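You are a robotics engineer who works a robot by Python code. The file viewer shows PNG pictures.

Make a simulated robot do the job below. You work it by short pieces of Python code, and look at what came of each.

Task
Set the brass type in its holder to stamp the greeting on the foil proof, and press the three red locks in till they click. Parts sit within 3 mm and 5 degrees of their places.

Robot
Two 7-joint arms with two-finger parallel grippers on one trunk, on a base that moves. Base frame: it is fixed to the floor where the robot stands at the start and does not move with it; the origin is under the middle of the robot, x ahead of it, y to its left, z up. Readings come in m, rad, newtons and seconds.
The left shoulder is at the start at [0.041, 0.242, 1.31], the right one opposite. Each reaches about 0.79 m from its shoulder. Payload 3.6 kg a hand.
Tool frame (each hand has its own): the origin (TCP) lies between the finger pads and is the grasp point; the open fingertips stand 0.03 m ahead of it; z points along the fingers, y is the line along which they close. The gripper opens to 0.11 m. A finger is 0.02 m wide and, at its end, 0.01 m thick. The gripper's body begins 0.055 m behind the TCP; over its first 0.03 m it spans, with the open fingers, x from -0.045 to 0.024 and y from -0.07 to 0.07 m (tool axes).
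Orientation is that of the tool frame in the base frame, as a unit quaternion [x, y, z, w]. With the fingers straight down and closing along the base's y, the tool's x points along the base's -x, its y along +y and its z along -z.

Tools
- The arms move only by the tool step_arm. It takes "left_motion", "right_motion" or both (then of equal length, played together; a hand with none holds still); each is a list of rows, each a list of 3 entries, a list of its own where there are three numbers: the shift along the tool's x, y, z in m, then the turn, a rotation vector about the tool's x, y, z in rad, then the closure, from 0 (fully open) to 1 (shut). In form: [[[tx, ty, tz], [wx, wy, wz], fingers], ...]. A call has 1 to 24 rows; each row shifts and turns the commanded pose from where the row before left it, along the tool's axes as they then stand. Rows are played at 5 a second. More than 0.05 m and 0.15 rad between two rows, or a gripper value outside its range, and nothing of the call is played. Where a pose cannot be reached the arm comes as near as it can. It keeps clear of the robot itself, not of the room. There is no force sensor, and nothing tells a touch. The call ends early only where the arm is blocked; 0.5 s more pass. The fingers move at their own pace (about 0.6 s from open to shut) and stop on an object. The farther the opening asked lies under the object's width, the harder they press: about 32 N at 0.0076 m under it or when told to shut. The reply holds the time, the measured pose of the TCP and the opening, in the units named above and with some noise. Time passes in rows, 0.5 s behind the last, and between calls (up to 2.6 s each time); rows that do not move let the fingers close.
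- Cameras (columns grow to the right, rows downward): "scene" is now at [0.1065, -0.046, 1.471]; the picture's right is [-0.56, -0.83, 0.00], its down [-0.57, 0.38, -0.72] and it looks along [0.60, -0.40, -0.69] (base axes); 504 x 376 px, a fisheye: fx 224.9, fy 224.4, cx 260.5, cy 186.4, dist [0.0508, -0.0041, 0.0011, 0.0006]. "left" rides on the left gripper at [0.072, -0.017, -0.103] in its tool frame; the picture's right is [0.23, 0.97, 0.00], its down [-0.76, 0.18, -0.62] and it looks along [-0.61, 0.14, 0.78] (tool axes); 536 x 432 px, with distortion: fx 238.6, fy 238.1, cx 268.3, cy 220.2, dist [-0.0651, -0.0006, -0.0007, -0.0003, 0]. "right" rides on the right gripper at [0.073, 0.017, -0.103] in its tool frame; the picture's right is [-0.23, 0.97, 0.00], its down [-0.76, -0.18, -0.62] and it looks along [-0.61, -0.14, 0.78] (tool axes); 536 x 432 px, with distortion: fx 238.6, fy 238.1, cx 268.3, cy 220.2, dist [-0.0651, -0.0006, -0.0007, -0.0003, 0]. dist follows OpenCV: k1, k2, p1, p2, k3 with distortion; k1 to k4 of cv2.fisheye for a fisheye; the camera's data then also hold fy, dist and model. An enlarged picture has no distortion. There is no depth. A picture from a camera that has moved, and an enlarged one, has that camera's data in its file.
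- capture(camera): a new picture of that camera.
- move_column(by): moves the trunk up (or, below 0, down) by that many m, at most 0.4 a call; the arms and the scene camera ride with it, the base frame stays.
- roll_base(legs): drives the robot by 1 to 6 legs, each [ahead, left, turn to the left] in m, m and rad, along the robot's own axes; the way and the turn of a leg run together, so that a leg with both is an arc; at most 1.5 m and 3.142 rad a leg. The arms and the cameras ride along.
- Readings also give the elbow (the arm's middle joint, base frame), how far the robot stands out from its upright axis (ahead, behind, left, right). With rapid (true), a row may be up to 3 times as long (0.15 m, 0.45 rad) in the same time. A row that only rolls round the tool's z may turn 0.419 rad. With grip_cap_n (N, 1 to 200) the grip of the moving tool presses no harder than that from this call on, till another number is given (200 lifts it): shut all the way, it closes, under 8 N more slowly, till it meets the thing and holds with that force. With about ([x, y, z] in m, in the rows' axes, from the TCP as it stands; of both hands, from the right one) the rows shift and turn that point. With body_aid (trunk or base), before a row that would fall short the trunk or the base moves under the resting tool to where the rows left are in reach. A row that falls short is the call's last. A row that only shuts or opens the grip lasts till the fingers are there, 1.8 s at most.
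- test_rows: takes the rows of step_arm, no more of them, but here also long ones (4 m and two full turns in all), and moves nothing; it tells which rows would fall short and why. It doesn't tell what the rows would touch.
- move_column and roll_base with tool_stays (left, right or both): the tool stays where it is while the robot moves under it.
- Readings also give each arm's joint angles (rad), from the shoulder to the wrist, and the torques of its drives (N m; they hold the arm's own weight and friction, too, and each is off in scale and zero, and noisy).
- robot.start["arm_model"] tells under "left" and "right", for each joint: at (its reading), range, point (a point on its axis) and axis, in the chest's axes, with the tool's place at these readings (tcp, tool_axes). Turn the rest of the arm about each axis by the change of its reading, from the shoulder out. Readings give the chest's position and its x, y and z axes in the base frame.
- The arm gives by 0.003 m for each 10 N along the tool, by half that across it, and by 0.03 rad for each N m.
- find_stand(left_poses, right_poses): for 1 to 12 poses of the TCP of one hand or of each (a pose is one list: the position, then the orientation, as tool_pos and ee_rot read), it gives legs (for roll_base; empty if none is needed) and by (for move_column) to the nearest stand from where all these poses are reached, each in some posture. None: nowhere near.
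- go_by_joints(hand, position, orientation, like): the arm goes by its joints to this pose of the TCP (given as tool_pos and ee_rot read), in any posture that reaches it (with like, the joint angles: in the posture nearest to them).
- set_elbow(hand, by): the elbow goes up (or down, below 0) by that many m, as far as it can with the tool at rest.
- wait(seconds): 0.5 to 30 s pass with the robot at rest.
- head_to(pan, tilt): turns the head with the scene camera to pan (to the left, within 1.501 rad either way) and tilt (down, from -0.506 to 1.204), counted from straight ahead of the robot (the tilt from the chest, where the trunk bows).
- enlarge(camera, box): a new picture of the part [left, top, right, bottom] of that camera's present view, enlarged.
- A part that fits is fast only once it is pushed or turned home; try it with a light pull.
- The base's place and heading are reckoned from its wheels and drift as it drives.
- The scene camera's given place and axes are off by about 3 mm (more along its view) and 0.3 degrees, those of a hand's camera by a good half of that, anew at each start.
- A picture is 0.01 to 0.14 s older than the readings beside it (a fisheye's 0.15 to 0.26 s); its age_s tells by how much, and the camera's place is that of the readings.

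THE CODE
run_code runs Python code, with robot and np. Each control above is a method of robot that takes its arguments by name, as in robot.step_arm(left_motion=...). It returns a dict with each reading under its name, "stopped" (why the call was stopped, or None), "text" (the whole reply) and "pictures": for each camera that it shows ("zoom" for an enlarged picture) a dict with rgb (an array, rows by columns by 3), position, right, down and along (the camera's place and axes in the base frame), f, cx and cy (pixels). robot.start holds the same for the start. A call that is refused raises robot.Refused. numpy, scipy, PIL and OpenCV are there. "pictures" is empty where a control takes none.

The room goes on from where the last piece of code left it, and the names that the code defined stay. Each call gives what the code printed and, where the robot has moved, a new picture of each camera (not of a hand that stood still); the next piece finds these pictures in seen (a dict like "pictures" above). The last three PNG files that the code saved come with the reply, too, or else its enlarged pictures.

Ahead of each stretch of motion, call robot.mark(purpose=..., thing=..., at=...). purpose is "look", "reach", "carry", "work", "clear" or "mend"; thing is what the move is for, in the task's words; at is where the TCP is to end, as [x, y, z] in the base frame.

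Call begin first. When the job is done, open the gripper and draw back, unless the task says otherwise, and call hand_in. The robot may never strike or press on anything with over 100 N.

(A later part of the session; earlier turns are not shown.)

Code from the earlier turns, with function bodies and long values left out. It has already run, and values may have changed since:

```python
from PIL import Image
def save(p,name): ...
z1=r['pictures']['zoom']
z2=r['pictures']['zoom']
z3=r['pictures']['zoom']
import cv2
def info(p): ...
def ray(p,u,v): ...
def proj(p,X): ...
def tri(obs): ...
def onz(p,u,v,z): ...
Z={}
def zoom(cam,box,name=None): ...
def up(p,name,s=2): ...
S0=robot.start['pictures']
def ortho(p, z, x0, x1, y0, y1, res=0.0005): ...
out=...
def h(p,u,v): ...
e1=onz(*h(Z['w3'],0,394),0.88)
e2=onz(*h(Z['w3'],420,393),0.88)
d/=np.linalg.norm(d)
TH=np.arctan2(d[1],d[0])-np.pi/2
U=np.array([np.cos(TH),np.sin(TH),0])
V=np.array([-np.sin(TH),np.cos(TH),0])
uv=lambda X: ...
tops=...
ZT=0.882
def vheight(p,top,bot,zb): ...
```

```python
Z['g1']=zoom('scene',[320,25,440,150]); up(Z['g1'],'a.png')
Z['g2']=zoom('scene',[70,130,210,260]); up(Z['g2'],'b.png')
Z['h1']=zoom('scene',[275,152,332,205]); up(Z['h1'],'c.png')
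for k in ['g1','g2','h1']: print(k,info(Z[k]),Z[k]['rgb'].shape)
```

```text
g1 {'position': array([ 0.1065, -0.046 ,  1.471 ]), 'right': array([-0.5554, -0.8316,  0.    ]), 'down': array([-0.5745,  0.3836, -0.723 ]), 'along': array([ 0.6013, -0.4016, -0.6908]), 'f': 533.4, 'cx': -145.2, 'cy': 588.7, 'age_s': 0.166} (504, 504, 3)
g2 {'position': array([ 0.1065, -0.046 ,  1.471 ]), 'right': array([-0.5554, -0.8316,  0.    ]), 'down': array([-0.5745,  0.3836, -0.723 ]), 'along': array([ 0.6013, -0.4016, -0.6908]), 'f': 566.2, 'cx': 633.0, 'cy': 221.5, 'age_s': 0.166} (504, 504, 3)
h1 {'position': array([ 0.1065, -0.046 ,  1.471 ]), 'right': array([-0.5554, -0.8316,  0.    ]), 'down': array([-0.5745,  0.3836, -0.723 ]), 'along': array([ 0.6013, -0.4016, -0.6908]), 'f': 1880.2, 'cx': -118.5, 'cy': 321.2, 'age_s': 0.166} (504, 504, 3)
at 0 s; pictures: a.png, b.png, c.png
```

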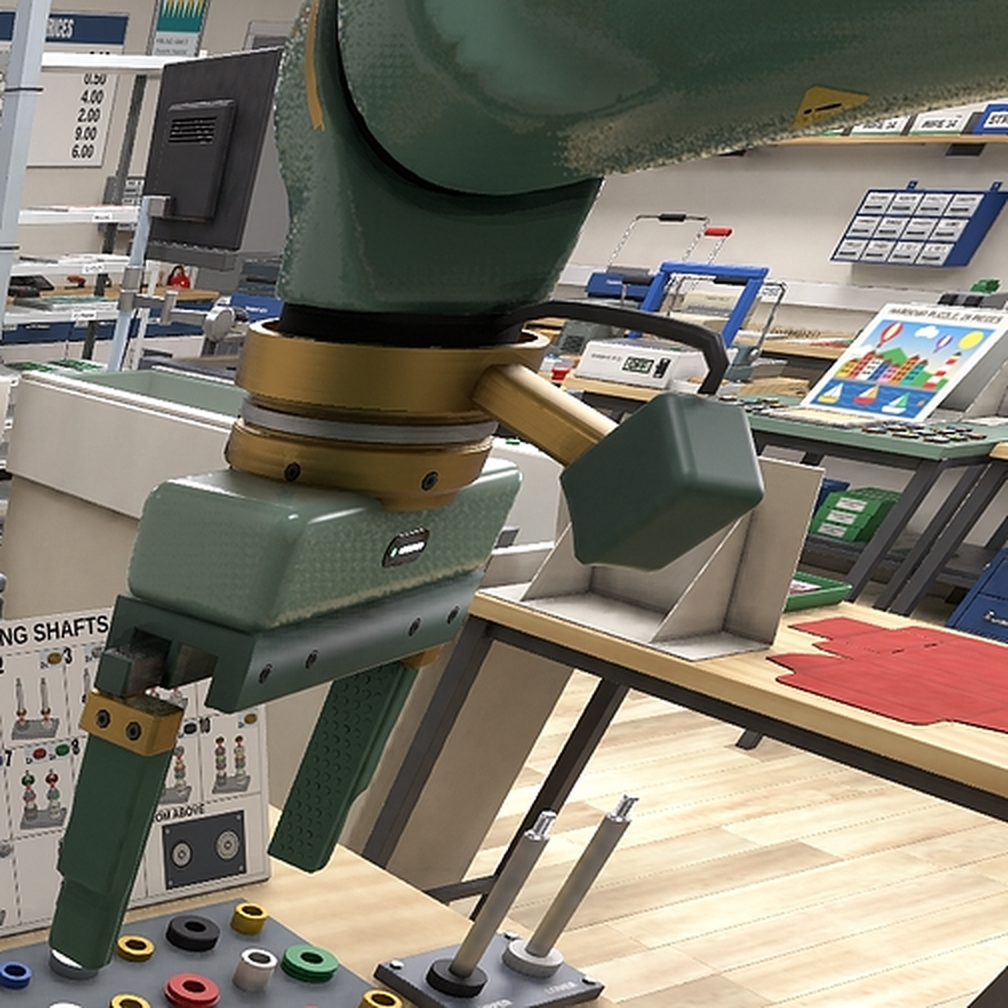

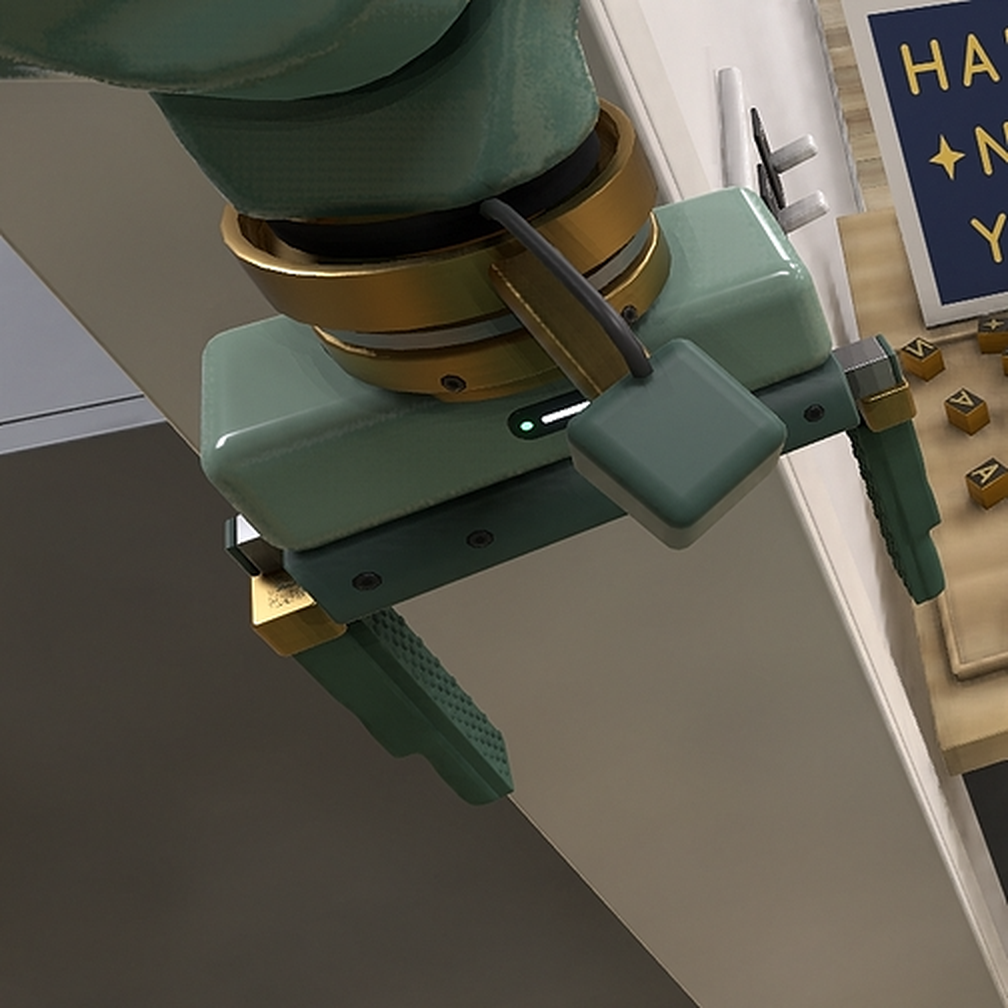

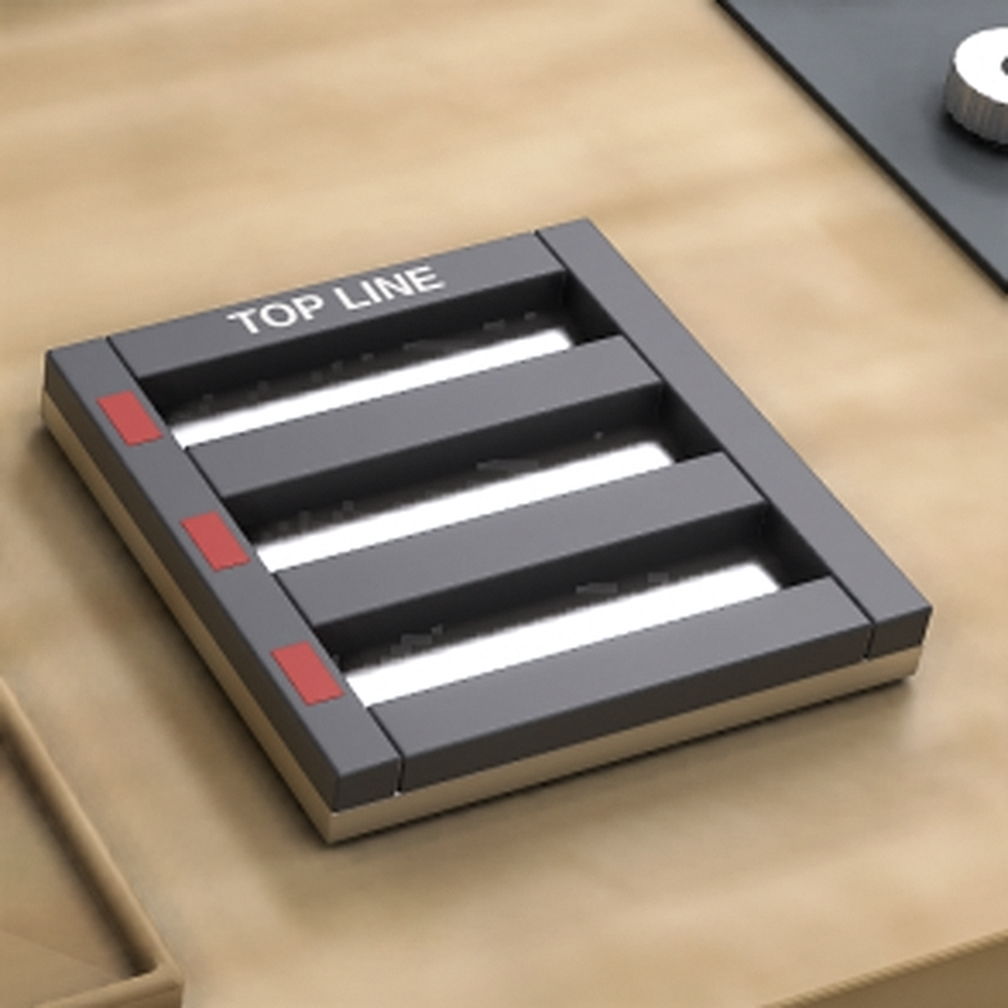

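```python
from scipy.spatial.transform import Rotation as Rot
p=Z['h1']
Hh=vheight(p,(338,777),(329,845),0.88); print('holder h',Hh, 'base plate',vheight(p,(332,812),(329,845),0.88))
zt=0.88+Hh
pts=dict(FL=(46,352),FR=(586,218),NR=(932,608),NL=(338,777),s1fl=(139,378),s1fr=(565,270),s1nr=(620,335),s1nl=(187,449),s2fl=(222,498),s2fr=(660,382),s2nr=(721,452),s2nl=(275,574),s3fl=(313,627),s3fr=(763,501),s3nr=(830,576),s3nl=(369,709))
HP={k:uv(onz(*h(p,*q),zt)) for k,q in pts.items()}
for k,v in HP.items(): print(k,v)
# card
def online(p,uvp,v):
    o,d=ray(p,*uvp); t=(v-o@V)/(d@V); return o+t*d
f0=uv(onz(z1,91,436,0.88)); f1=uv(onz(z1,463,359,0.88)); print('card foot',f0,f1)
print('card top',uv(online(z1,(11,125),f0[1])),uv(online(z1,(421,73),f1[1])))
# gripper outline
def tool(r,hand):
    return np.array(r[hand+'_tool_pos']),Rot.from_quat(r[hand+'_ee_rot']).as_matrix()
t,R=tool(robot.start,'right')
def ontool(p,px,t,R,ax,val):
    o,d=ray(p,*px); o=R.T@(o-t); d=R.T@d; return o+d*(val-o[ax])/d[ax]
g=Z['g1']
for nm,px,ax,val in [('body near top',(300,515),0,0.022),('body far top',(520,468),0,0.022),('rail',(250,635),0,0.022),('rail bot',(222,712),0,0.022),('rail far',(480,572),0,0.022),('body back',(160,482),1,0.06),('tip',(50,955),1,0.065),('tip2',(105,968),1,0.065),('step',(57,872),1,0.069),('step2',(112,893),1,0.069),('tipfar',(268,853),1,-0.055),('tipfar2',(313,872),1,-0.055),('cam',(765,490),1,0.017),('camb',(650,570),1,0.017),('camt',(700,392),1,0.017)]:
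    print(nm,ontool(g,h(g,*px)[1:],t,R,ax,val))
for nm,a,b,zz in [('ring',(245,330),(548,345),-0.13),('wristlow',(282,300),(552,300),-0.14),('wrist',(280,170),(600,185),-0.17)]:
    o,d1=ray(*h(g,*a));o,d2=ray(*h(g,*b)); D=np.linalg.norm(t+R[:,2]*zz-o); print(nm,D*np.linalg.norm(d1-d2)/2)
print('base front',tri([(S0['right'],340,14),(S0['left'],262,18)]), onz(S0['right'],345,14,0.25),onz(S0['left'],300,27,0.25))
```

```text
holder h 0.020911282046411128 base plate 0.010178253427928108
FL [ 0.7416 -0.3325  0.9009]
FR [ 0.7418 -0.4794  0.9009]
NR [ 0.5899 -0.4796  0.9009]
NL [ 0.59   -0.3326  0.9009]
s1fl [ 0.7249 -0.3491  0.9009]
s1fr [ 0.7253 -0.4641  0.9009]
s1nr [ 0.6984 -0.4638  0.9009]
s1nl [ 0.6975 -0.3486  0.9009]
s2fl [ 0.6792 -0.3487  0.9009]
s2fr [ 0.6796 -0.4637  0.9009]
s2nr [ 0.6525 -0.4638  0.9009]
s2nl [ 0.6518 -0.3485  0.9009]
s3fl [ 0.6333 -0.3486  0.9009]
s3fr [ 0.6342 -0.4638  0.9009]
s3nr [ 0.607  -0.4642  0.9009]
s3nl [ 0.6059 -0.3482  0.9009]
card foot [ 0.9292 -0.023   0.88  ] [ 0.9224 -0.4399  0.88  ]
card top [ 0.6506 -0.023   1.2871] [ 1.0687 -0.4399  1.1428]
body near top [ 0.022   0.059  -0.0992]
body far top [ 0.022  -0.0402 -0.0989]
rail [ 0.022   0.0635 -0.0737]
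rail bot [ 0.022   0.0648 -0.0553]
rail far [ 0.022  -0.044  -0.0729]
body back [-0.0178  0.06   -0.0997]
tip [-0.011   0.065   0.0346]
tip2 [0.0106 0.065  0.0283]
step [-0.0134  0.069   0.0041]
step2 [0.0081 0.069  0.0017]
tipfar [-0.0128 -0.055   0.0321]
tipfar2 [ 0.0062 -0.055   0.0317]
cam [ 0.0939  0.017  -0.1112]
camb [ 0.082   0.017  -0.0943]
camt [ 0.074   0.017  -0.1252]
ring 0.03451810595791587
wristlow 0.029574517164939768
wrist 0.033951318169961345
base front (array([ 0.2103, -0.0699,  0.2137]), [10.0, 10.0]) [ 0.2045 -0.0584  0.25  ] [0.2165 0.0701 0.25  ]
at 0 s; pictures: none, as the robot has not moved
```

```python
def W(u,v,z): return u*U+v*V+np.array([0,0,z])
def Rdown(yaw,tilt=0.):
    # yaw: direction of tool x (camera side) in base frame; tilt>0 leans the hand's body toward tool +x
    x=np.array([np.cos(yaw),np.sin(yaw),0]); z=np.array([0,0,-1.]); y=np.cross(z,x)
    return np.c_[x,y,z]@Rot.from_rotvec([0,-tilt,0]).as_matrix()
def pose7(p,R): return [float(a) for a in list(p)+list(Rot.from_matrix(R).as_quat())]
print(-Rdown(0,0.3)[:,2])
rad=np.radians
ps=[pose7(W(0.875,-0.025,0.925),Rdown(TH+rad(-54),rad(18))),pose7(W(0.878,-0.075,0.925),Rdown(TH+rad(163))),pose7(W(0.6,-0.05,0.925),Rdown(TH+rad(158))),pose7(W(0.62,-0.455,0.93),Rdown(TH+rad(90))),pose7(W(0.62,-0.455,0.93),Rdown(TH+rad(-90))),pose7(W(0.71,-0.455,0.96),Rdown(TH+rad(90)))]
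for hand in ['right','left']:
    r=robot.find_stand(**{hand+'_poses':ps}); print(hand,r['text'])
for q in ps[:3]:
    print(robot.find_stand(right_poses=[q])['text'])
print(robot.test_rows(right_motion=[[[-0.45,0.1,0.38],[0,0,0],0.5]])['text'])
```

```text
[ 0.2955 -0.      0.9553]
right legs: [[0.15, -0.15, 0.0], [0.0, 0.0, 0.524]]
by: -0.2
left legs: [[0.3, -0.45, 0.0], [0.0, 0.0, -0.262]]
by: 0.0
legs: [[0.15, -0.075, 0.0], [0.0, 0.0, 0.524]]
by: -0.3
legs: [[0.15, -0.075, 0.0], [0.0, 0.0, 0.524]]
by: -0.2
legs: []
by: -0.2
right hand would fall short: row 1 (row 1: joint 1, 2 at its end (1 is at the shoulder); short by 0.239 m and 0.0 rad; the last pose is in reach with the trunk moved by -0.35 m; with body_aid the robot looks for a place from which the rows are in reach)
at 0 s; pictures: scene
```

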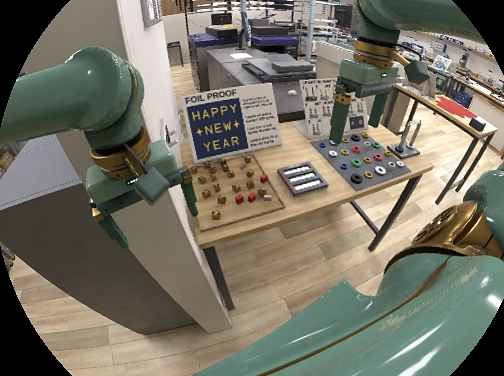

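```python
t,R=tool(robot.start,'right')
for z in [0.93,0.8]:
  for x in [0.56,0.60,0.64,0.68,0.72,0.76,0.80,0.84]:
    d=R.T@(np.array([x,-0.242,z])-t)
    s=robot.test_rows(right_motion=[[list(map(float,d)),[0,0,0],0.5]])['text']
    print(z,x,s[s.find('short by'):][:150])
AM=robot.start['arm_model']
def fk(hand,q,cp,cR,full=False):
    m=AM[hand]; Rr=np.eye(3); tt=np.zeros(3); P=[];A=[]
    for i in range(7):
        a=np.array(m['axis'][i]);a=a/np.linalg.norm(a);p=np.array(m['point'][i])
        P.append(cp+cR@(Rr@p+tt));A.append(cR@Rr@a)
        Ri=Rot.from_rotvec(a*(q[i]-m['at'][i])).as_matrix()
        tt=Rr@(p-Ri@p)+tt; Rr=Rr@Ri
    X=cp+cR@(Rr@np.array(m['tcp'])+tt); Rt=cR@Rr@np.array(m['tool_axes']).T
    return (X,Rt,np.array(P),np.array(A)) if full else (X,Rt)
def chest(r): return np.array(r['chest position']),np.array(r['chest axes']).T
for hand in ['left','right']:
    X,Rt,P,A=fk(hand,robot.start[hand+'_joint angles'],*chest(robot.start),True); print(X,Rt,P)
```

```text
0.93 0.56 short by 0.111 m and 0.0 rad; another posture of the arm reaches the last pose; with body_aid the robot looks for a place from which the rows are in r
0.93 0.6 short by 0.14 m and 0.0 rad; another posture of the arm reaches the last pose; with body_aid the robot looks for a place from which the rows are in re
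0.93 0.64 short by 0.168 m and 0.0 rad; the last pose is in reach with the trunk moved by -0.15 m; with body_aid the robot looks for a place from which the rows
0.93 0.68 short by 0.2 m and 0.0 rad; the last pose is in reach with the trunk moved by -0.15 m; with body_aid the robot looks for a place from which the rows a
0.93 0.72 short by 0.232 m and 0.0 rad; the last pose is in reach with the trunk moved by -0.25 m; with body_aid the robot looks for a place from which the rows
0.93 0.76 short by 0.266 m and 0.0 rad; no clear posture reaches the last pose from here; it does with the base 0.1 m ahead and 0.0 to the left and the trunk mo
0.93 0.8 short by 0.3 m and 0.0 rad; no clear posture reaches the last pose from here; it does with the base 0.2 m ahead and 0.0 to the left and the trunk move
0.93 0.84 short by 0.335 m and 0.0 rad; no clear posture reaches the last pose from here; it does with the base 0.2 m ahead and 0.0 to the left and the trunk mo
0.8 0.56 short by 0.206 m and 0.0 rad; the last pose is in reach with the trunk moved by -0.1 m; with body_aid the robot looks for a place from which the rows 
0.8 0.6 short by 0.23 m and 0.0 rad; the last pose is in reach with the trunk moved by -0.15 m; with body_aid the robot looks for a place from which the rows 
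0.8 0.64 short by 0.254 m and 0.0 rad; the last pose is in reach with the trunk moved by -0.2 m; with body_aid the robot looks for a place from which the rows 
0.8 0.68 short by 0.281 m and 0.0 rad; the last pose is in reach with the trunk moved by -0.3 m; with body_aid the robot looks for a place from which the rows 
0.8 0.72 short by 0.308 m and 0.0 rad; the last pose is in reach with the trunk moved by -0.35 m; with body_aid the robot looks for a place from which the rows
0.8 0.76 short by 0.338 m and 0.0 rad; the last pose is in reach with the trunk moved by -0.35 m; with body_aid the robot looks for a place from which the rows
0.8 0.8 short by 0.368 m and 0.0 rad; no clear posture reaches the last pose from here; it does with the base 0.1 m ahead and 0.0 to the left and the trunk mo
0.8 0.84 short by 0.4 m and 0.0 rad; no clear posture reaches the last pose from here; it does with the base 0.2 m ahead and 0.0 to the left and the trunk move
[ 0.3479 -0.0169  1.2315] [[-1.     -0.0007  0.0009]
 [-0.0006  1.     -0.0015]
 [-0.0009 -0.0016 -1.    ]] [[ 0.0411  0.1742  1.3102]
 [ 0.0411  0.2422  1.3102]
 [ 0.1211  0.2585  1.3559]
 [ 0.3148  0.2683  1.4606]
 [ 0.3429  0.1759  1.4572]
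 [ 0.3477 -0.0166  1.4216]
 [ 0.3478 -0.0167  1.3666]]
[ 0.2906 -0.3785  1.3113] [[-1.     -0.0015  0.0012]
 [-0.0016  1.      0.0009]
 [-0.0012  0.0009 -1.    ]] [[ 0.0411 -0.1732  1.3102]
 [ 0.0411 -0.2412  1.3102]
 [ 0.0252 -0.3095  1.3721]
 [ 0.0163 -0.4693  1.5235]
 [ 0.1114 -0.4527  1.5301]
 [ 0.2903 -0.3787  1.5013]
 [ 0.2904 -0.3786  1.4463]]
at 0 s; pictures: scene
```

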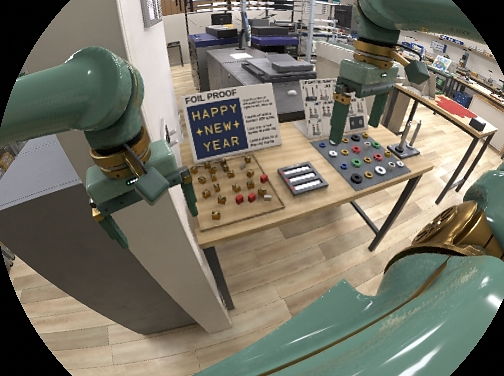

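```python
from scipy.optimize import least_squares
def lims(hand): return np.array(AM[hand]['range'])
def swivel(P):
    s,e,w=P[1],P[3],P[5]; n=(w-s)/np.linalg.norm(w-s); up=np.array([0,0,1.])-n*n[2]; up/=np.linalg.norm(up); rt=np.cross(n,up)
    return np.arctan2((e-s)@up,(e-s)@rt)   # 0: out to the right, +90: up
def ik(hand,X,Rt,cp,cR,q0,sw=None,wq=1e-3):
    L=lims(hand)
    def f(q):
        x,r,P,A=fk(hand,q,cp,cR,True)
        e=[*(x-X)*10,*Rot.from_matrix(Rt.T@r).as_rotvec()]
        if sw is not None: e.append(0.1*(swivel(P)-sw))
        else: e+=list(wq*(q-q0))
        return e
    s=least_squares(f,np.clip(q0,L[:,0]+1e-3,L[:,1]-1e-3),bounds=(L[:,0],L[:,1]),max_nfev=60)
    return s.x,np.linalg.norm(s.fun[:6])
def chest_at(bu,bv,phi,fw,z,pitch):
    Rz=Rot.from_euler('z',TH+phi).as_matrix()
    return W(bu,bv,0)+Rz@np.array([fw,0,z]),Rz@Rot.from_euler('y',pitch).as_matrix()
cp,cR=chest_at(0.155,-0.135,rad(30),0.09,1.21,rad(12))
rng=np.random.default_rng(0)
L=lims('right')
for sw in [rad(-20),rad(20)]:
  sols=[]
  for i in range(25):
    q,e=ik('right',W(0.7,-0.25,0.93),Rdown(TH+np.pi),cp,cR,rng.uniform(L[:,0],L[:,1]),sw)
    if e<1e-3 and not any(np.abs(q-s).max()<0.02 for s in sols): sols.append(q)
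  for s in sols: print(np.degrees(sw),s,np.degrees(swivel(fk('right',s,cp,cR,True)[2])))
```

```text
-20.0 [ 0.4483  1.1302 -0.3001  2.1268 -2.7323  2.1984 -2.7561] -19.999999998575074
-20.0 [ 0.4478  1.1302 -0.2995  2.1271  1.9609 -2.1988  1.9372] -19.999999943230193
20.0 [ 2.3299  1.2922 -2.5084  2.1267 -2.0466  1.3598 -2.2175] 19.999999999999375
20.0 [-0.8109  1.8489  0.6325  2.1273  1.8634 -1.3602  1.6929] 19.99999999997587
20.0 [ 2.3305  1.2924 -2.5089  2.127   1.8635 -1.3601  1.6929] 19.99999999999761
20.0 [-0.8115  1.8492  0.633   2.127  -2.0468  1.3599 -2.2175] 20.00000023067914
at 0 s; pictures: none, as the robot has not moved
```

```python
Z['b1']=zoom('left',[215,0,375,70]); up(Z['b1'],'a.png')
Z['b2']=zoom('right',[270,0,410,60]); up(Z['b2'],'b.png')
for k in ['b1','b2']: print(k,info(Z[k]),Z[k]['rgb'].shape)
```

```text
b1 {'position': array([ 0.2763, -0.0352,  1.3339]), 'right': array([-0.2278,  0.9737,  0.0006]), 'down': array([0.761 , 0.1776, 0.624 ]), 'along': array([ 0.6074,  0.1427, -0.7815]), 'f': 738.2, 'cx': 176.3, 'cy': 827.3, 'age_s': 0.105} (434, 536, 3)
b2 {'position': array([ 0.2184, -0.3628,  1.4134]), 'right': array([ 0.2254,  0.9742, -0.0005]), 'down': array([ 0.7607, -0.1756,  0.6249]), 'along': array([ 0.6087, -0.1413, -0.7807]), 'f': 823.9, 'cx': -6.2, 'cy': 923.6, 'age_s': 0.09} (434, 536, 3)
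at 0 s; pictures: a.png, b.png
```

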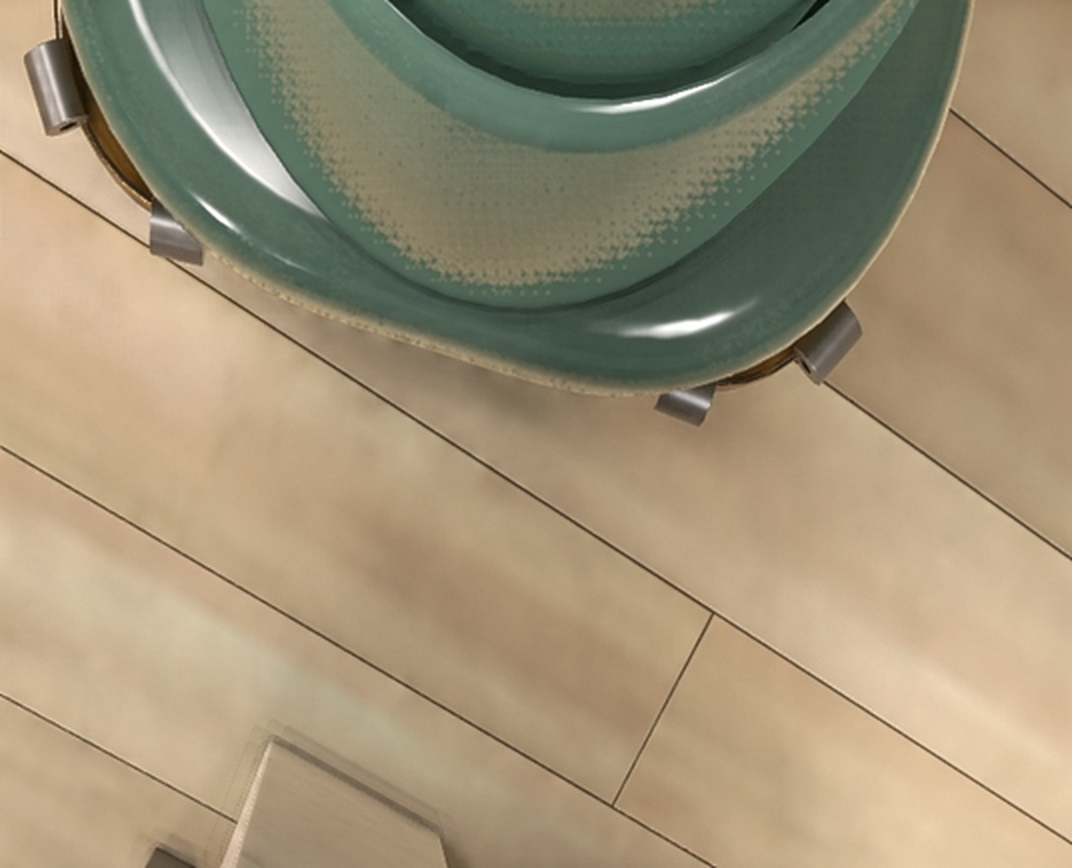

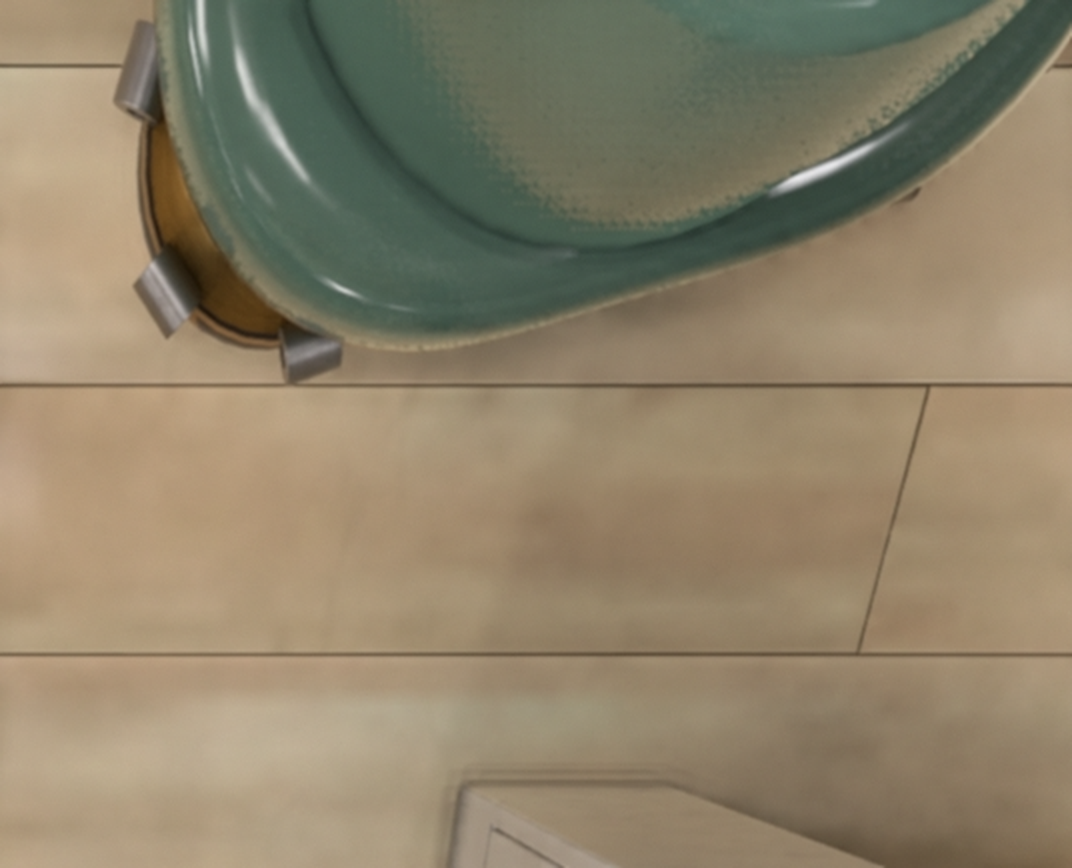

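```python
print(tri([h(Z['b1'],175,235),h(Z['b2'],310,355)]),tri([h(Z['b1'],52,88),h(Z['b2'],165,293)]))
for q in [(70,30),(150,200),(260,290),(400,345),(600,395),(750,370),(850,295),(940,130),(970,10),(700,425),(860,335)]: print(onz(*h(Z['b1'],*q),0.17))
# piece table in table coordinates: u, v, head direction (deg from u), or long axis
PC={}
for k,(pk,c,b,i) in tops.items():
    H={'L':0.0275,'G':0.019}.get(k[0],0.0215)
    P=np.array([uv(onz(*h(Z[pk],*q),ZT+H)) for q in c]); ctr=P.mean(0)
    a=(P[1]-P[0]+P[2]-P[3])/2; bb=(P[3]-P[0]+P[2]-P[1])/2
    lo,sh=(a,bb) if np.linalg.norm(a)>np.linalg.norm(bb) else (bb,a)
    a1=np.arctan2(lo[1],lo[0]); a2=np.arctan2(sh[1],sh[0])+np.pi/2
    ang=np.angle(2*np.exp(2j*a1)+np.exp(2j*a2))/2
    PC[k]=[ctr[0],ctr[1],np.degrees(ang),H]; print(k,np.round(PC[k],4))
def evalstand(bu,bv,phi,fw,z,pitch,sw,q0):
    cp,cR=chest_at(bu,bv,phi,fw,z,pitch); out=[]
    for (u,v,yaw,tl) in [(0.869,-0.014,-54,14),(0.878,-0.075,163,0),(0.6,-0.05,158,0),(0.615,-0.24,157,0),(0.62,-0.455,90,0),(0.62,-0.355,270,0),(0.71,-0.455,270,0)]:
        Rt=Rdown(TH+rad(yaw),rad(tl)); X=W(u,v,0.897)-Rt[:,2]*0.03
        q=q0.copy(); q[6]+=-rad((yaw%360)-180)
        q,e=ik('right',X,Rt,cp,cR,q,sw); out.append(np.r_[q,e,uv(fk('right',q,cp,cR,True)[2][3])])
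    return np.array(out)
for sw,q0 in [(-15,[0.6,1.1,-0.4,2.,1.96,-2.1,1.9]),(45,[2,0.8,-2,2.,1.8,-1.3,1.5])]:
    print(sw); print(np.round(evalstand(0.16,-0.11,rad(22),0.09,1.21,rad(12),rad(sw),np.array(q0)),2))
```

```text
(array([ 0.187 , -0.163 ,  0.1157]), [3.7, 3.7]) (array([ 0.1421, -0.2412,  0.1132]), [4.2, 4.2])
[ 0.1284 -0.225   0.17  ]
[ 0.1836 -0.1738  0.17  ]
[ 0.2062 -0.1062  0.17  ]
[ 0.2108 -0.0212  0.17  ]
[0.2053 0.1012 0.17  ]
[0.1742 0.1844 0.17  ]
[0.1301 0.2281 0.17  ]
[0.0565 0.2475 0.17  ]
[0.0117 0.242  0.17  ]
[0.2046 0.1647 0.17  ]
[0.1449 0.2413 0.17  ]
N [ 0.8674 -0.0143 36.1885  0.0215]
S1 [ 0.8785 -0.0746 74.1037  0.0215]
R [ 0.8727 -0.1424 84.6075  0.0215]
Y1 [ 0.8384 -0.0887 56.9566  0.0215]
S2 [ 0.8321 -0.1414  7.4492  0.0215]
Y2 [ 0.7861 -0.1514 88.6091  0.0215]
K [ 0.7925 -0.0825 -2.7239  0.0215]
A1 [ 0.7927 -0.0364 32.6197  0.0215]
T [ 0.7305 -0.082  -4.0012  0.0215]
A2 [  0.7106  -0.0382 -62.0914   0.0215]
P1 [ 0.6629 -0.0852 58.3584  0.0215]
E1 [ 0.7019 -0.1504 21.6557  0.0215]
W [ 0.601  -0.0495 68.08    0.0215]
F [ 0.8531 -0.2443 -0.3192  0.0215]
H [  0.7624  -0.2253 -47.2285   0.0215]
E2 [  0.6996  -0.2042 -86.8451   0.0215]
P2 [ 0.6494 -0.2315 30.505   0.0215]
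L1 [  0.6402  -0.1439 -70.1158   0.0275]
L2 [  0.6334  -0.187  -69.7526   0.0275]
L3 [  0.7108  -0.2635 -67.8149   0.0275]
G1 [  0.8179  -0.2119 -57.4711   0.019 ]
G2 [ 0.6146 -0.2395 66.7186  0.019 ]
-15
[[ 1.6   0.07 -1.36  0.2   2.13 -1.76 -1.18  0.01  0.64 -0.17  1.16]
 [ 1.52  0.36 -1.29  0.79  1.86 -1.85  1.67  0.    0.66 -0.26  1.14]
 [ 1.35  0.58 -1.39  2.06  1.92 -2.07  2.89  0.    0.64 -0.34  1.1 ]
 [ 0.69  1.15 -0.71  2.36  1.91 -2.11  2.51  0.    0.54 -0.52  1.09]
 [ 2.5   2.14 -2.32  2.2   1.92 -2.09  2.84  0.    0.36 -0.58  1.09]
 [ 2.5   1.77 -2.57  2.34  1.82 -1.76  0.    0.    0.45 -0.59  1.16]
 [-0.21  1.2   0.43  1.87  1.92 -2.04 -0.37  0.    0.45 -0.57  1.1 ]]
45
[[ 1.7   0.09 -2.17  0.28  2.86 -1.62 -1.24  0.01  0.64 -0.18  1.16]
 [ 1.9   0.25 -2.39  0.79  2.64 -1.34  1.38  0.    0.66 -0.23  1.22]
 [ 2.24  0.28 -2.42  2.06  1.95 -0.89  2.53  0.    0.64 -0.25  1.32]
 [ 2.32  1.09 -2.57  2.36  1.71 -1.23  2.33  0.    0.59 -0.49  1.27]
 [ 0.41  2.04 -0.93  2.2   1.83 -0.87  2.52  0.    0.45 -0.56  1.33]
 [-0.12  2.07 -0.34  2.34  1.69 -0.87 -0.15  0.    0.52 -0.52  1.33]
 [-0.07  1.99 -0.42  1.87  2.1  -0.93 -0.79  0.    0.51 -0.54  1.31]]
at 0 s; pictures: none, as the robot has not moved
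```

```python
from scipy.spatial.transform import Slerp
ST={'r':robot.start}
CMD={hd:tool(robot.start,hd) for hd in ['left','right']}
def mkrows(cur,path):
    # path: list of (pos,R,closure) absolute poses, one per row
    p,R=cur; rows=[]
    for (p2,R2,c) in path:
        rows.append([[float(a) for a in R.T@(p2-p)],[float(a) for a in Rot.from_matrix(R.T@R2).as_rotvec()],float(c)]); p,R=p2,R2
    return rows
def ease(n): 
    s=np.arange(1,n+1)/n; return 0.5*(s+ (1-np.cos(np.pi*s))/2)
def line(a,b,n,c):
    sl=Slerp([0,1],Rot.from_matrix([a[1],b[1]]))
    return [(a[0]+(b[0]-a[0])*s,sl(min(s,1)).as_matrix(),c) for s in ease(n)]
for tgt in [(0.22,0.33,1.05),(0.20,0.36,0.95),(0.24,0.36,1.10)]:
    rows=mkrows(CMD['left'],line(CMD['left'],(np.array(tgt),CMD['left'][1]),14,0))
    print(tgt,robot.test_rows(left_motion=rows)['text'])
# my own min-norm tracker, to guess at the elbow
def jac(hand,q,cp,cR):
    X,Rt,P,A=fk(hand,q,cp,cR,True); return X,Rt,np.r_[np.cross(A,X-P).T,A.T],P
def track(hand,q,path,cp,cR,sub=2):
    L=lims(hand); q=np.array(q,float); out=[]
    for p,R,c in path:
        for it in range(6):
            X,Rt,J,P=jac(hand,q,cp,cR); e=np.r_[p-X,0.2*Rot.from_matrix(R@Rt.T).as_rotvec()]; J=J*np.array([1,1,1,.2,.2,.2])[:,None]
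            dq=J.T@np.linalg.solve(J@J.T+1e-5*np.eye(6),e)
            sat=((q+dq<L[:,0])|(q+dq>L[:,1]))
            if sat.any():
                J[:,sat]=0; dq=J.T@np.linalg.solve(J@J.T+1e-5*np.eye(6),e)
            q=np.clip(q+dq,L[:,0],L[:,1])
        out.append(np.r_[q,np.linalg.norm(e),P[3],np.degrees(swivel(P))])
    return np.array(out)
print(np.round(track('left',robot.start['left_joint angles'],line(CMD['left'],(np.array((0.22,0.33,1.05)),CMD['left'][1]),14,0),*chest(robot.start)),2))
```

```text
(0.22, 0.33, 1.05) left hand would fall short: row 8, 9, 10, 11, 12, 13, 14 (row 8: joint 4 at its end (1 is at the shoulder); short by 0.01 m and 0.0 rad; the last pose is in reach with the trunk moved by 0.1 m; with body_aid the robot looks for a place from which the rows are in reach)
(0.2, 0.36, 0.95) left hand would fall short: row 8, 9, 10, 11, 12, 13, 14 (row 8: joint 4 at its end (1 is at the shoulder); short by 0.04 m and 0.0 rad; another posture of the arm reaches the last pose; with body_aid the robot looks for a place from which the rows are in reach)
(0.24, 0.36, 1.1) left hand would fall short: row 9, 10, 11, 12, 13, 14 (row 9: joint 4 at its end (1 is at the shoulder); short by 0.022 m and 0.0 rad; the last pose is in reach with the trunk moved by 0.05 m; with body_aid the robot looks for a place from which the rows are in reach)
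[[  2.14   0.22  -1.76   1.88   2.52  -1.64   2.06   0.     0.31   0.28   1.46 155.11]
 [  2.13   0.28  -1.77   1.96   2.49  -1.62   2.07   0.     0.31   0.3    1.45 155.87]
 [  2.12   0.35  -1.79   2.05   2.44  -1.59   2.08   0.     0.31   0.32   1.45 156.84]
 [  2.11   0.43  -1.81   2.16   2.39  -1.57   2.09   0.     0.31   0.35   1.44 158.04]
 [  2.09   0.53  -1.84   2.26   2.33  -1.56   2.1    0.     0.3    0.38   1.43 159.5 ]
 [  2.07   0.64  -1.87   2.36   2.26  -1.55   2.1    0.     0.29   0.41   1.42 161.23]
 [  2.05   0.76  -1.92   2.45   2.18  -1.56   2.08   0.     0.27   0.44   1.4  163.19]
 [  1.97   0.87  -1.92   2.45   2.18  -1.63   2.01   0.02   0.25   0.46   1.38 166.51]
 [  1.84   1.01  -1.86   2.45   2.17  -1.73   1.94   0.03   0.23   0.49   1.34 171.06]
 [  1.67   1.16  -1.75   2.45   2.15  -1.81   1.85   0.03   0.19   0.52   1.31 175.27]
 [  1.47   1.29  -1.6    2.45   2.11  -1.84   1.74   0.04   0.15   0.53   1.29 177.47]
 [  1.28   1.41  -1.46   2.45   2.05  -1.81   1.61   0.04   0.12   0.55   1.29 177.03]
 [  1.11   1.5   -1.35   2.45   1.98  -1.73   1.48   0.04   0.09   0.55   1.29 174.6 ]
 [  0.98   1.57  -1.26   2.45   1.91  -1.65   1.38   0.04   0.07   0.55   1.3  171.4 ]]
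at 0 s; pictures: scene
```

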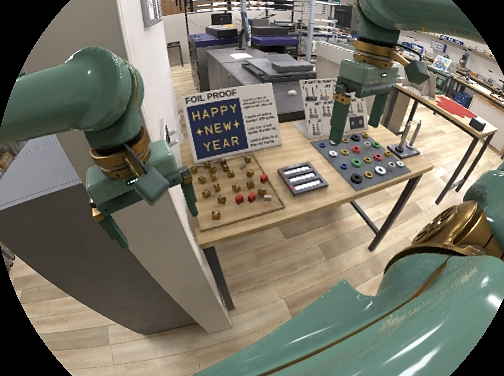

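```python
tgt=np.array([0.29,0.42,1.10])
rows=mkrows(CMD['left'],line(CMD['left'],(tgt,CMD['left'][1]),13,0))
s=robot.test_rows(left_motion=rows)['text']; print(s)
print(np.round(track('left',robot.start['left_joint angles'],line(CMD['left'],(tgt,CMD['left'][1]),13,0),*chest(robot.start)),2)[[3,6,9,12]])
print('shelves',onz(S0['left'],520,212,0),onz(S0['left'],435,285,0))
if 'short' not in s:
    robot.mark(purpose='clear',thing='idle left hand, away from the wall',at=list(map(float,tgt)))
    r=robot.step_arm(left_motion=rows); print(r['text'])
    robot.mark(purpose='reach',thing='brass type',at=[0.29,-0.38,1.21])
    r=robot.move_column(by=-0.10); print(r['text']); ST['r']=r
```

```text
every row is in reach
[[   2.12    0.54   -1.81    2.16    2.42   -1.63    2.02    0.      0.29    0.38    1.44  160.29]
 [   2.08    1.01   -1.91    2.38    2.29   -1.72    1.84    0.      0.22    0.49    1.38  169.16]
 [   2.04    1.47   -1.98    2.38    2.18   -1.86    1.49    0.      0.1     0.55    1.32  177.79]
 [   2.02    1.7    -2.      2.27    2.11   -1.9     1.2     0.      0.03    0.56    1.29 -178.98]]
shelves [0.7999 2.0631 0.    ] [1.7295 1.9591 0.    ]
clock: 3.2
left_tool_pos: [0.2911, 0.4195, 1.0991]
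left_ee_rot: [0.0, 1.0, 0.0, 0.001]
left_grip_width: 0.11
left_joint angles: [1.969, 1.696, -1.958, 2.274, 2.114, -1.894, 1.194]
left_joint torques: [4.96, -4.62, 6.22, 0.56, 0.0, -0.14, -0.01]
left_elbow: [0.0352, 0.5549, 1.2963]
right_tool_pos: [0.2917, -0.3798, 1.3112]
right_ee_rot: [-0.002, 1.0, 0.001, 0.0]
right_grip_width: 0.11
right_joint angles: [0.311, 2.323, -0.014, 2.126, 2.862, -1.709, 0.909]
right_joint torques: [4.74, 9.15, 4.3, -4.6, -0.05, 0.02, -0.01]
right_elbow: [0.0152, -0.4702, 1.5235]
left joints allow a turn about the tool's z of: [4.189, -1.745]
trunk travel left (down, up): [-0.424, 0.339]
robot x, y, heading: [-0.0014, -0.0018, -0.001]
stands out: [0.351, 0.27, 0.621, 0.547]
chest position: [0.0217, 0.0004, 1.3106]
chest axes: [[0.9982, 0.0, -0.0599], [0.0, 1.0, 0.0001], [0.0599, -0.0001, 0.9982]]
head pan, tilt: [-0.588, 0.763]
clock: 5.0
left_tool_pos: [0.2884, 0.4198, 1.0002]
left_ee_rot: [0.0, 1.0, 0.001, 0.0]
left_grip_width: 0.11
left_joint angles: [0.862, 1.829, -0.922, 2.349, 2.054, -1.573, 1.049]
left_joint torques: [4.81, 7.51, 5.41, -0.71, -0.04, -0.02, -0.11]
left_elbow: [0.0396, 0.5493, 1.2624]
right_tool_pos: [0.3008, -0.3788, 1.2041]
right_ee_rot: [-0.002, 1.0, -0.003, -0.009]
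right_grip_width: 0.11
right_joint angles: [0.431, 2.244, -0.009, 2.169, 2.862, -1.808, 1.018]
right_joint torques: [3.97, 8.58, 4.18, -4.15, -0.1, 0.09, 0.01]
right_elbow: [0.0356, -0.4864, 1.405]
trunk travel left (down, up): [-0.324, 0.439]
robot x, y, heading: [-0.0014, -0.0018, -0.001]
stands out: [0.363, 0.27, 0.62, 0.564]
chest position: [0.0466, -0.0001, 1.2097]
chest axes: [[0.992, 0.0, -0.1266], [0.0, 1.0, 0.0], [0.1266, 0.0, 0.992]]
head pan, tilt: [-0.588, 0.763]
at 5 s; pictures: scene, right, left
```

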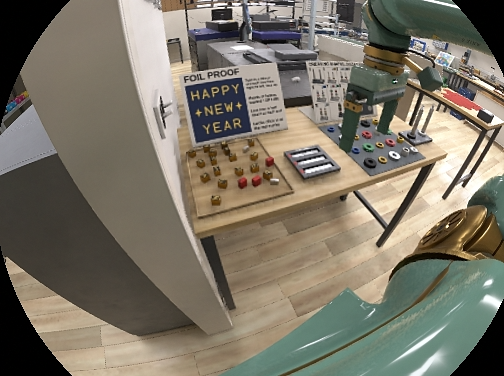

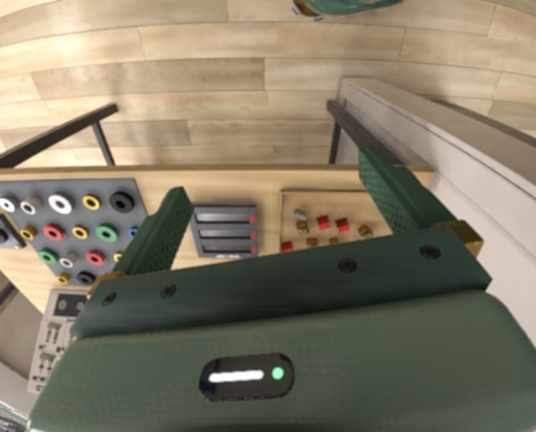

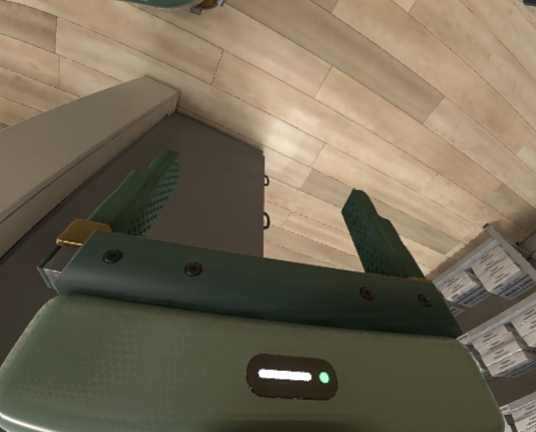

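```python
Z['d1']=zoom('scene',[140,85,215,160]); up(Z['d1'],'a.png')
Z['d2']=zoom('scene',[175,55,295,160]); up(Z['d2'],'b.png')
for k in ['d1','d2']: print(k,info(Z[k]),Z[k]['rgb'].shape)
```

```text
d1 {'position': array([ 0.1371, -0.0457,  1.3695]), 'right': array([-0.5554, -0.8316, -0.0001]), 'down': array([-0.5741,  0.3835, -0.7234]), 'along': array([ 0.6016, -0.4017, -0.6904]), 'f': 1202.7, 'cx': 751.2, 'cy': 640.4, 'age_s': 0.168} (504, 504, 3)
d2 {'position': array([ 0.1371, -0.0457,  1.3695]), 'right': array([-0.5554, -0.8316, -0.0001]), 'down': array([-0.5741,  0.3835, -0.7234]), 'along': array([ 0.6016, -0.4017, -0.6904]), 'f': 821.1, 'cx': 363.2, 'cy': 580.4, 'age_s': 0.168} (504, 504, 3)
at 5 s; pictures: a.png, b.png
```

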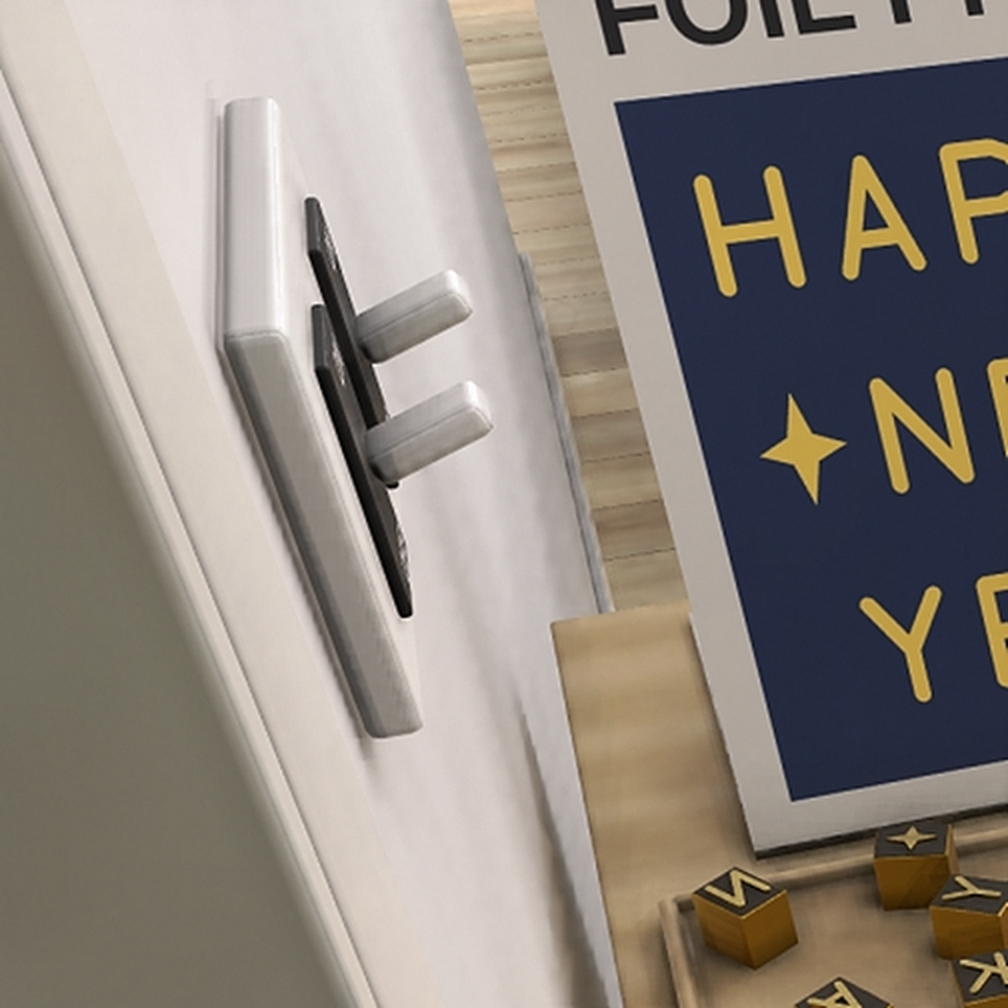

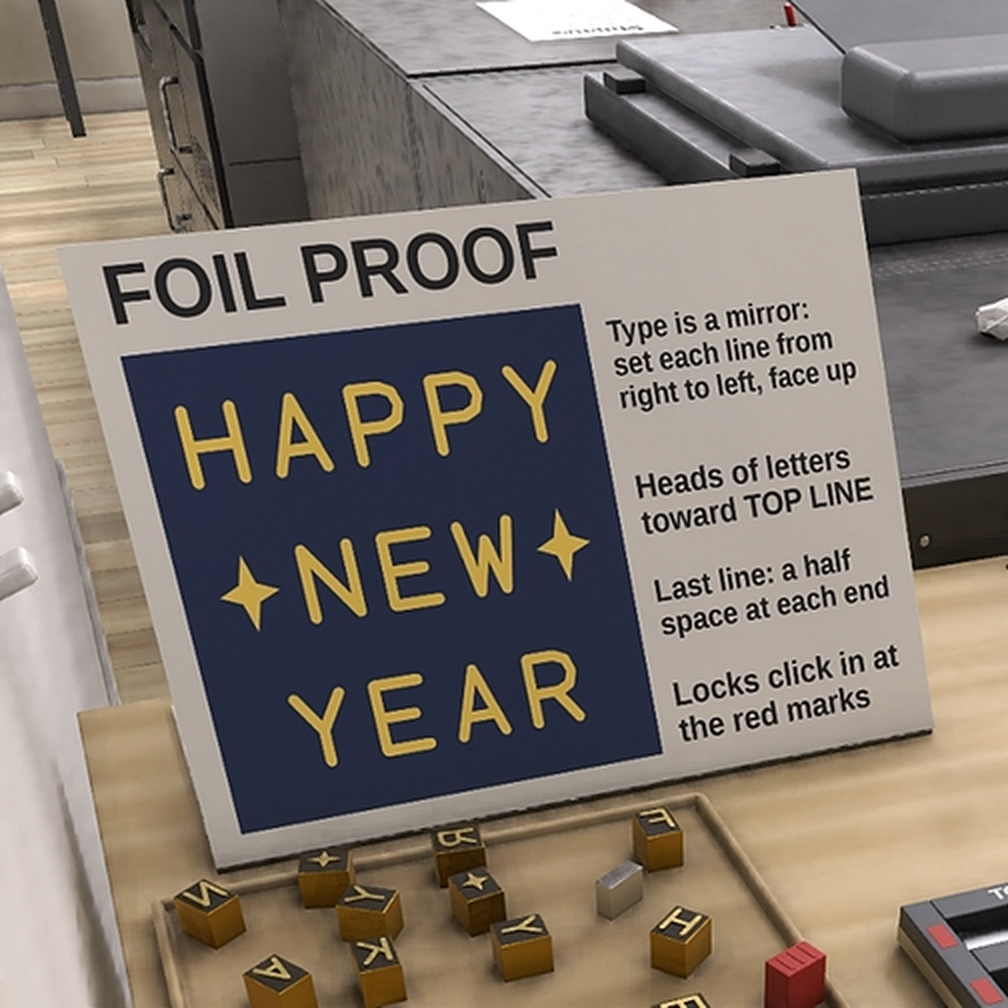

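```python
def T(*o):
    X,e=tri(list(o)); return uv(X),e
print('toggle far',T(h(Z['d1'],458,292),h(Z['g2'],812,146)),T(h(Z['d1'],458,292),h(Z['w1'],630,847)))
print('toggle near',T(h(Z['d1'],479,405),h(Z['g2'],823,203)),T(h(Z['d1'],479,405),h(Z['w1'],638,890)))
print('plate far top',T(h(Z['d1'],275,100),h(Z['g2'],735,69)),T(h(Z['d1'],226,100),h(Z['g2'],717,69)))
print('card TL',T(h(Z['d2'],56,248),(z1,11,125)),'TR',T(h(Z['d2'],856,169),(z1,421,73)))
print('card BL',T(h(Z['d2'],217,868),(z1,91,434)),'BR',T(h(Z['d2'],931,731),(z1,463,357)))
print('N corner',T(h(Z['d1'],738,913),h(Z['t1'],161,269)))
for q in [(226,100),(222,345),(368,738)]:
    print([uv(online(Z['d1'],h(Z['d1'],*q)[1:],v)) for v in (0.045,0.05,0.055)])
print('wall/table shadow',uv(onz(*h(Z['d1'],552,623),0.88)),uv(onz(*h(Z['d1'],608,1005),0.88)),uv(onz(*h(Z['d1'],575,980),0.88)))
```

```text
toggle far (array([0.7258, 0.0114, 1.1609]), [0.3, 0.3]) (array([0.7265, 0.0121, 1.1608]), [1.0, 1.0])
toggle near (array([0.6648, 0.0111, 1.1602]), [0.3, 0.3]) (array([0.6651, 0.0119, 1.1602]), [1.1, 1.1])
plate far top (array([0.7667, 0.0394, 1.1919]), [1.1, 1.1]) (array([0.77 , 0.049, 1.192]), [0.6, 0.6])
card TL (array([ 1.0693, -0.0241,  1.1436]), [0.3, 0.3]) TR (array([ 1.0551, -0.4346,  1.1473]), [0.6, 0.6])
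card BL (array([ 0.9453, -0.0238,  0.8708]), [0.3, 0.3]) BR (array([ 0.9227, -0.44  ,  0.8824]), [0.1, 0.1])
N corner (array([ 0.819 , -0.0129,  0.9288]), [0.4, 0.4])
[array([0.7363, 0.045 , 1.2015]), array([0.7865, 0.05  , 1.1873]), array([0.8367, 0.055 , 1.1731])]
[array([0.6004, 0.045 , 1.2024]), array([0.6391, 0.05  , 1.1882]), array([0.6778, 0.055 , 1.174 ])]
[array([0.6009, 0.045 , 1.1262]), array([0.6396, 0.05  , 1.1055]), array([0.6783, 0.055 , 1.0849])]
wall/table shadow [1.1313 0.0303 0.88  ] [0.8553 0.0358 0.88  ] [0.8736 0.0448 0.88  ]
at 5 s; pictures: none, as the robot has not moved
```

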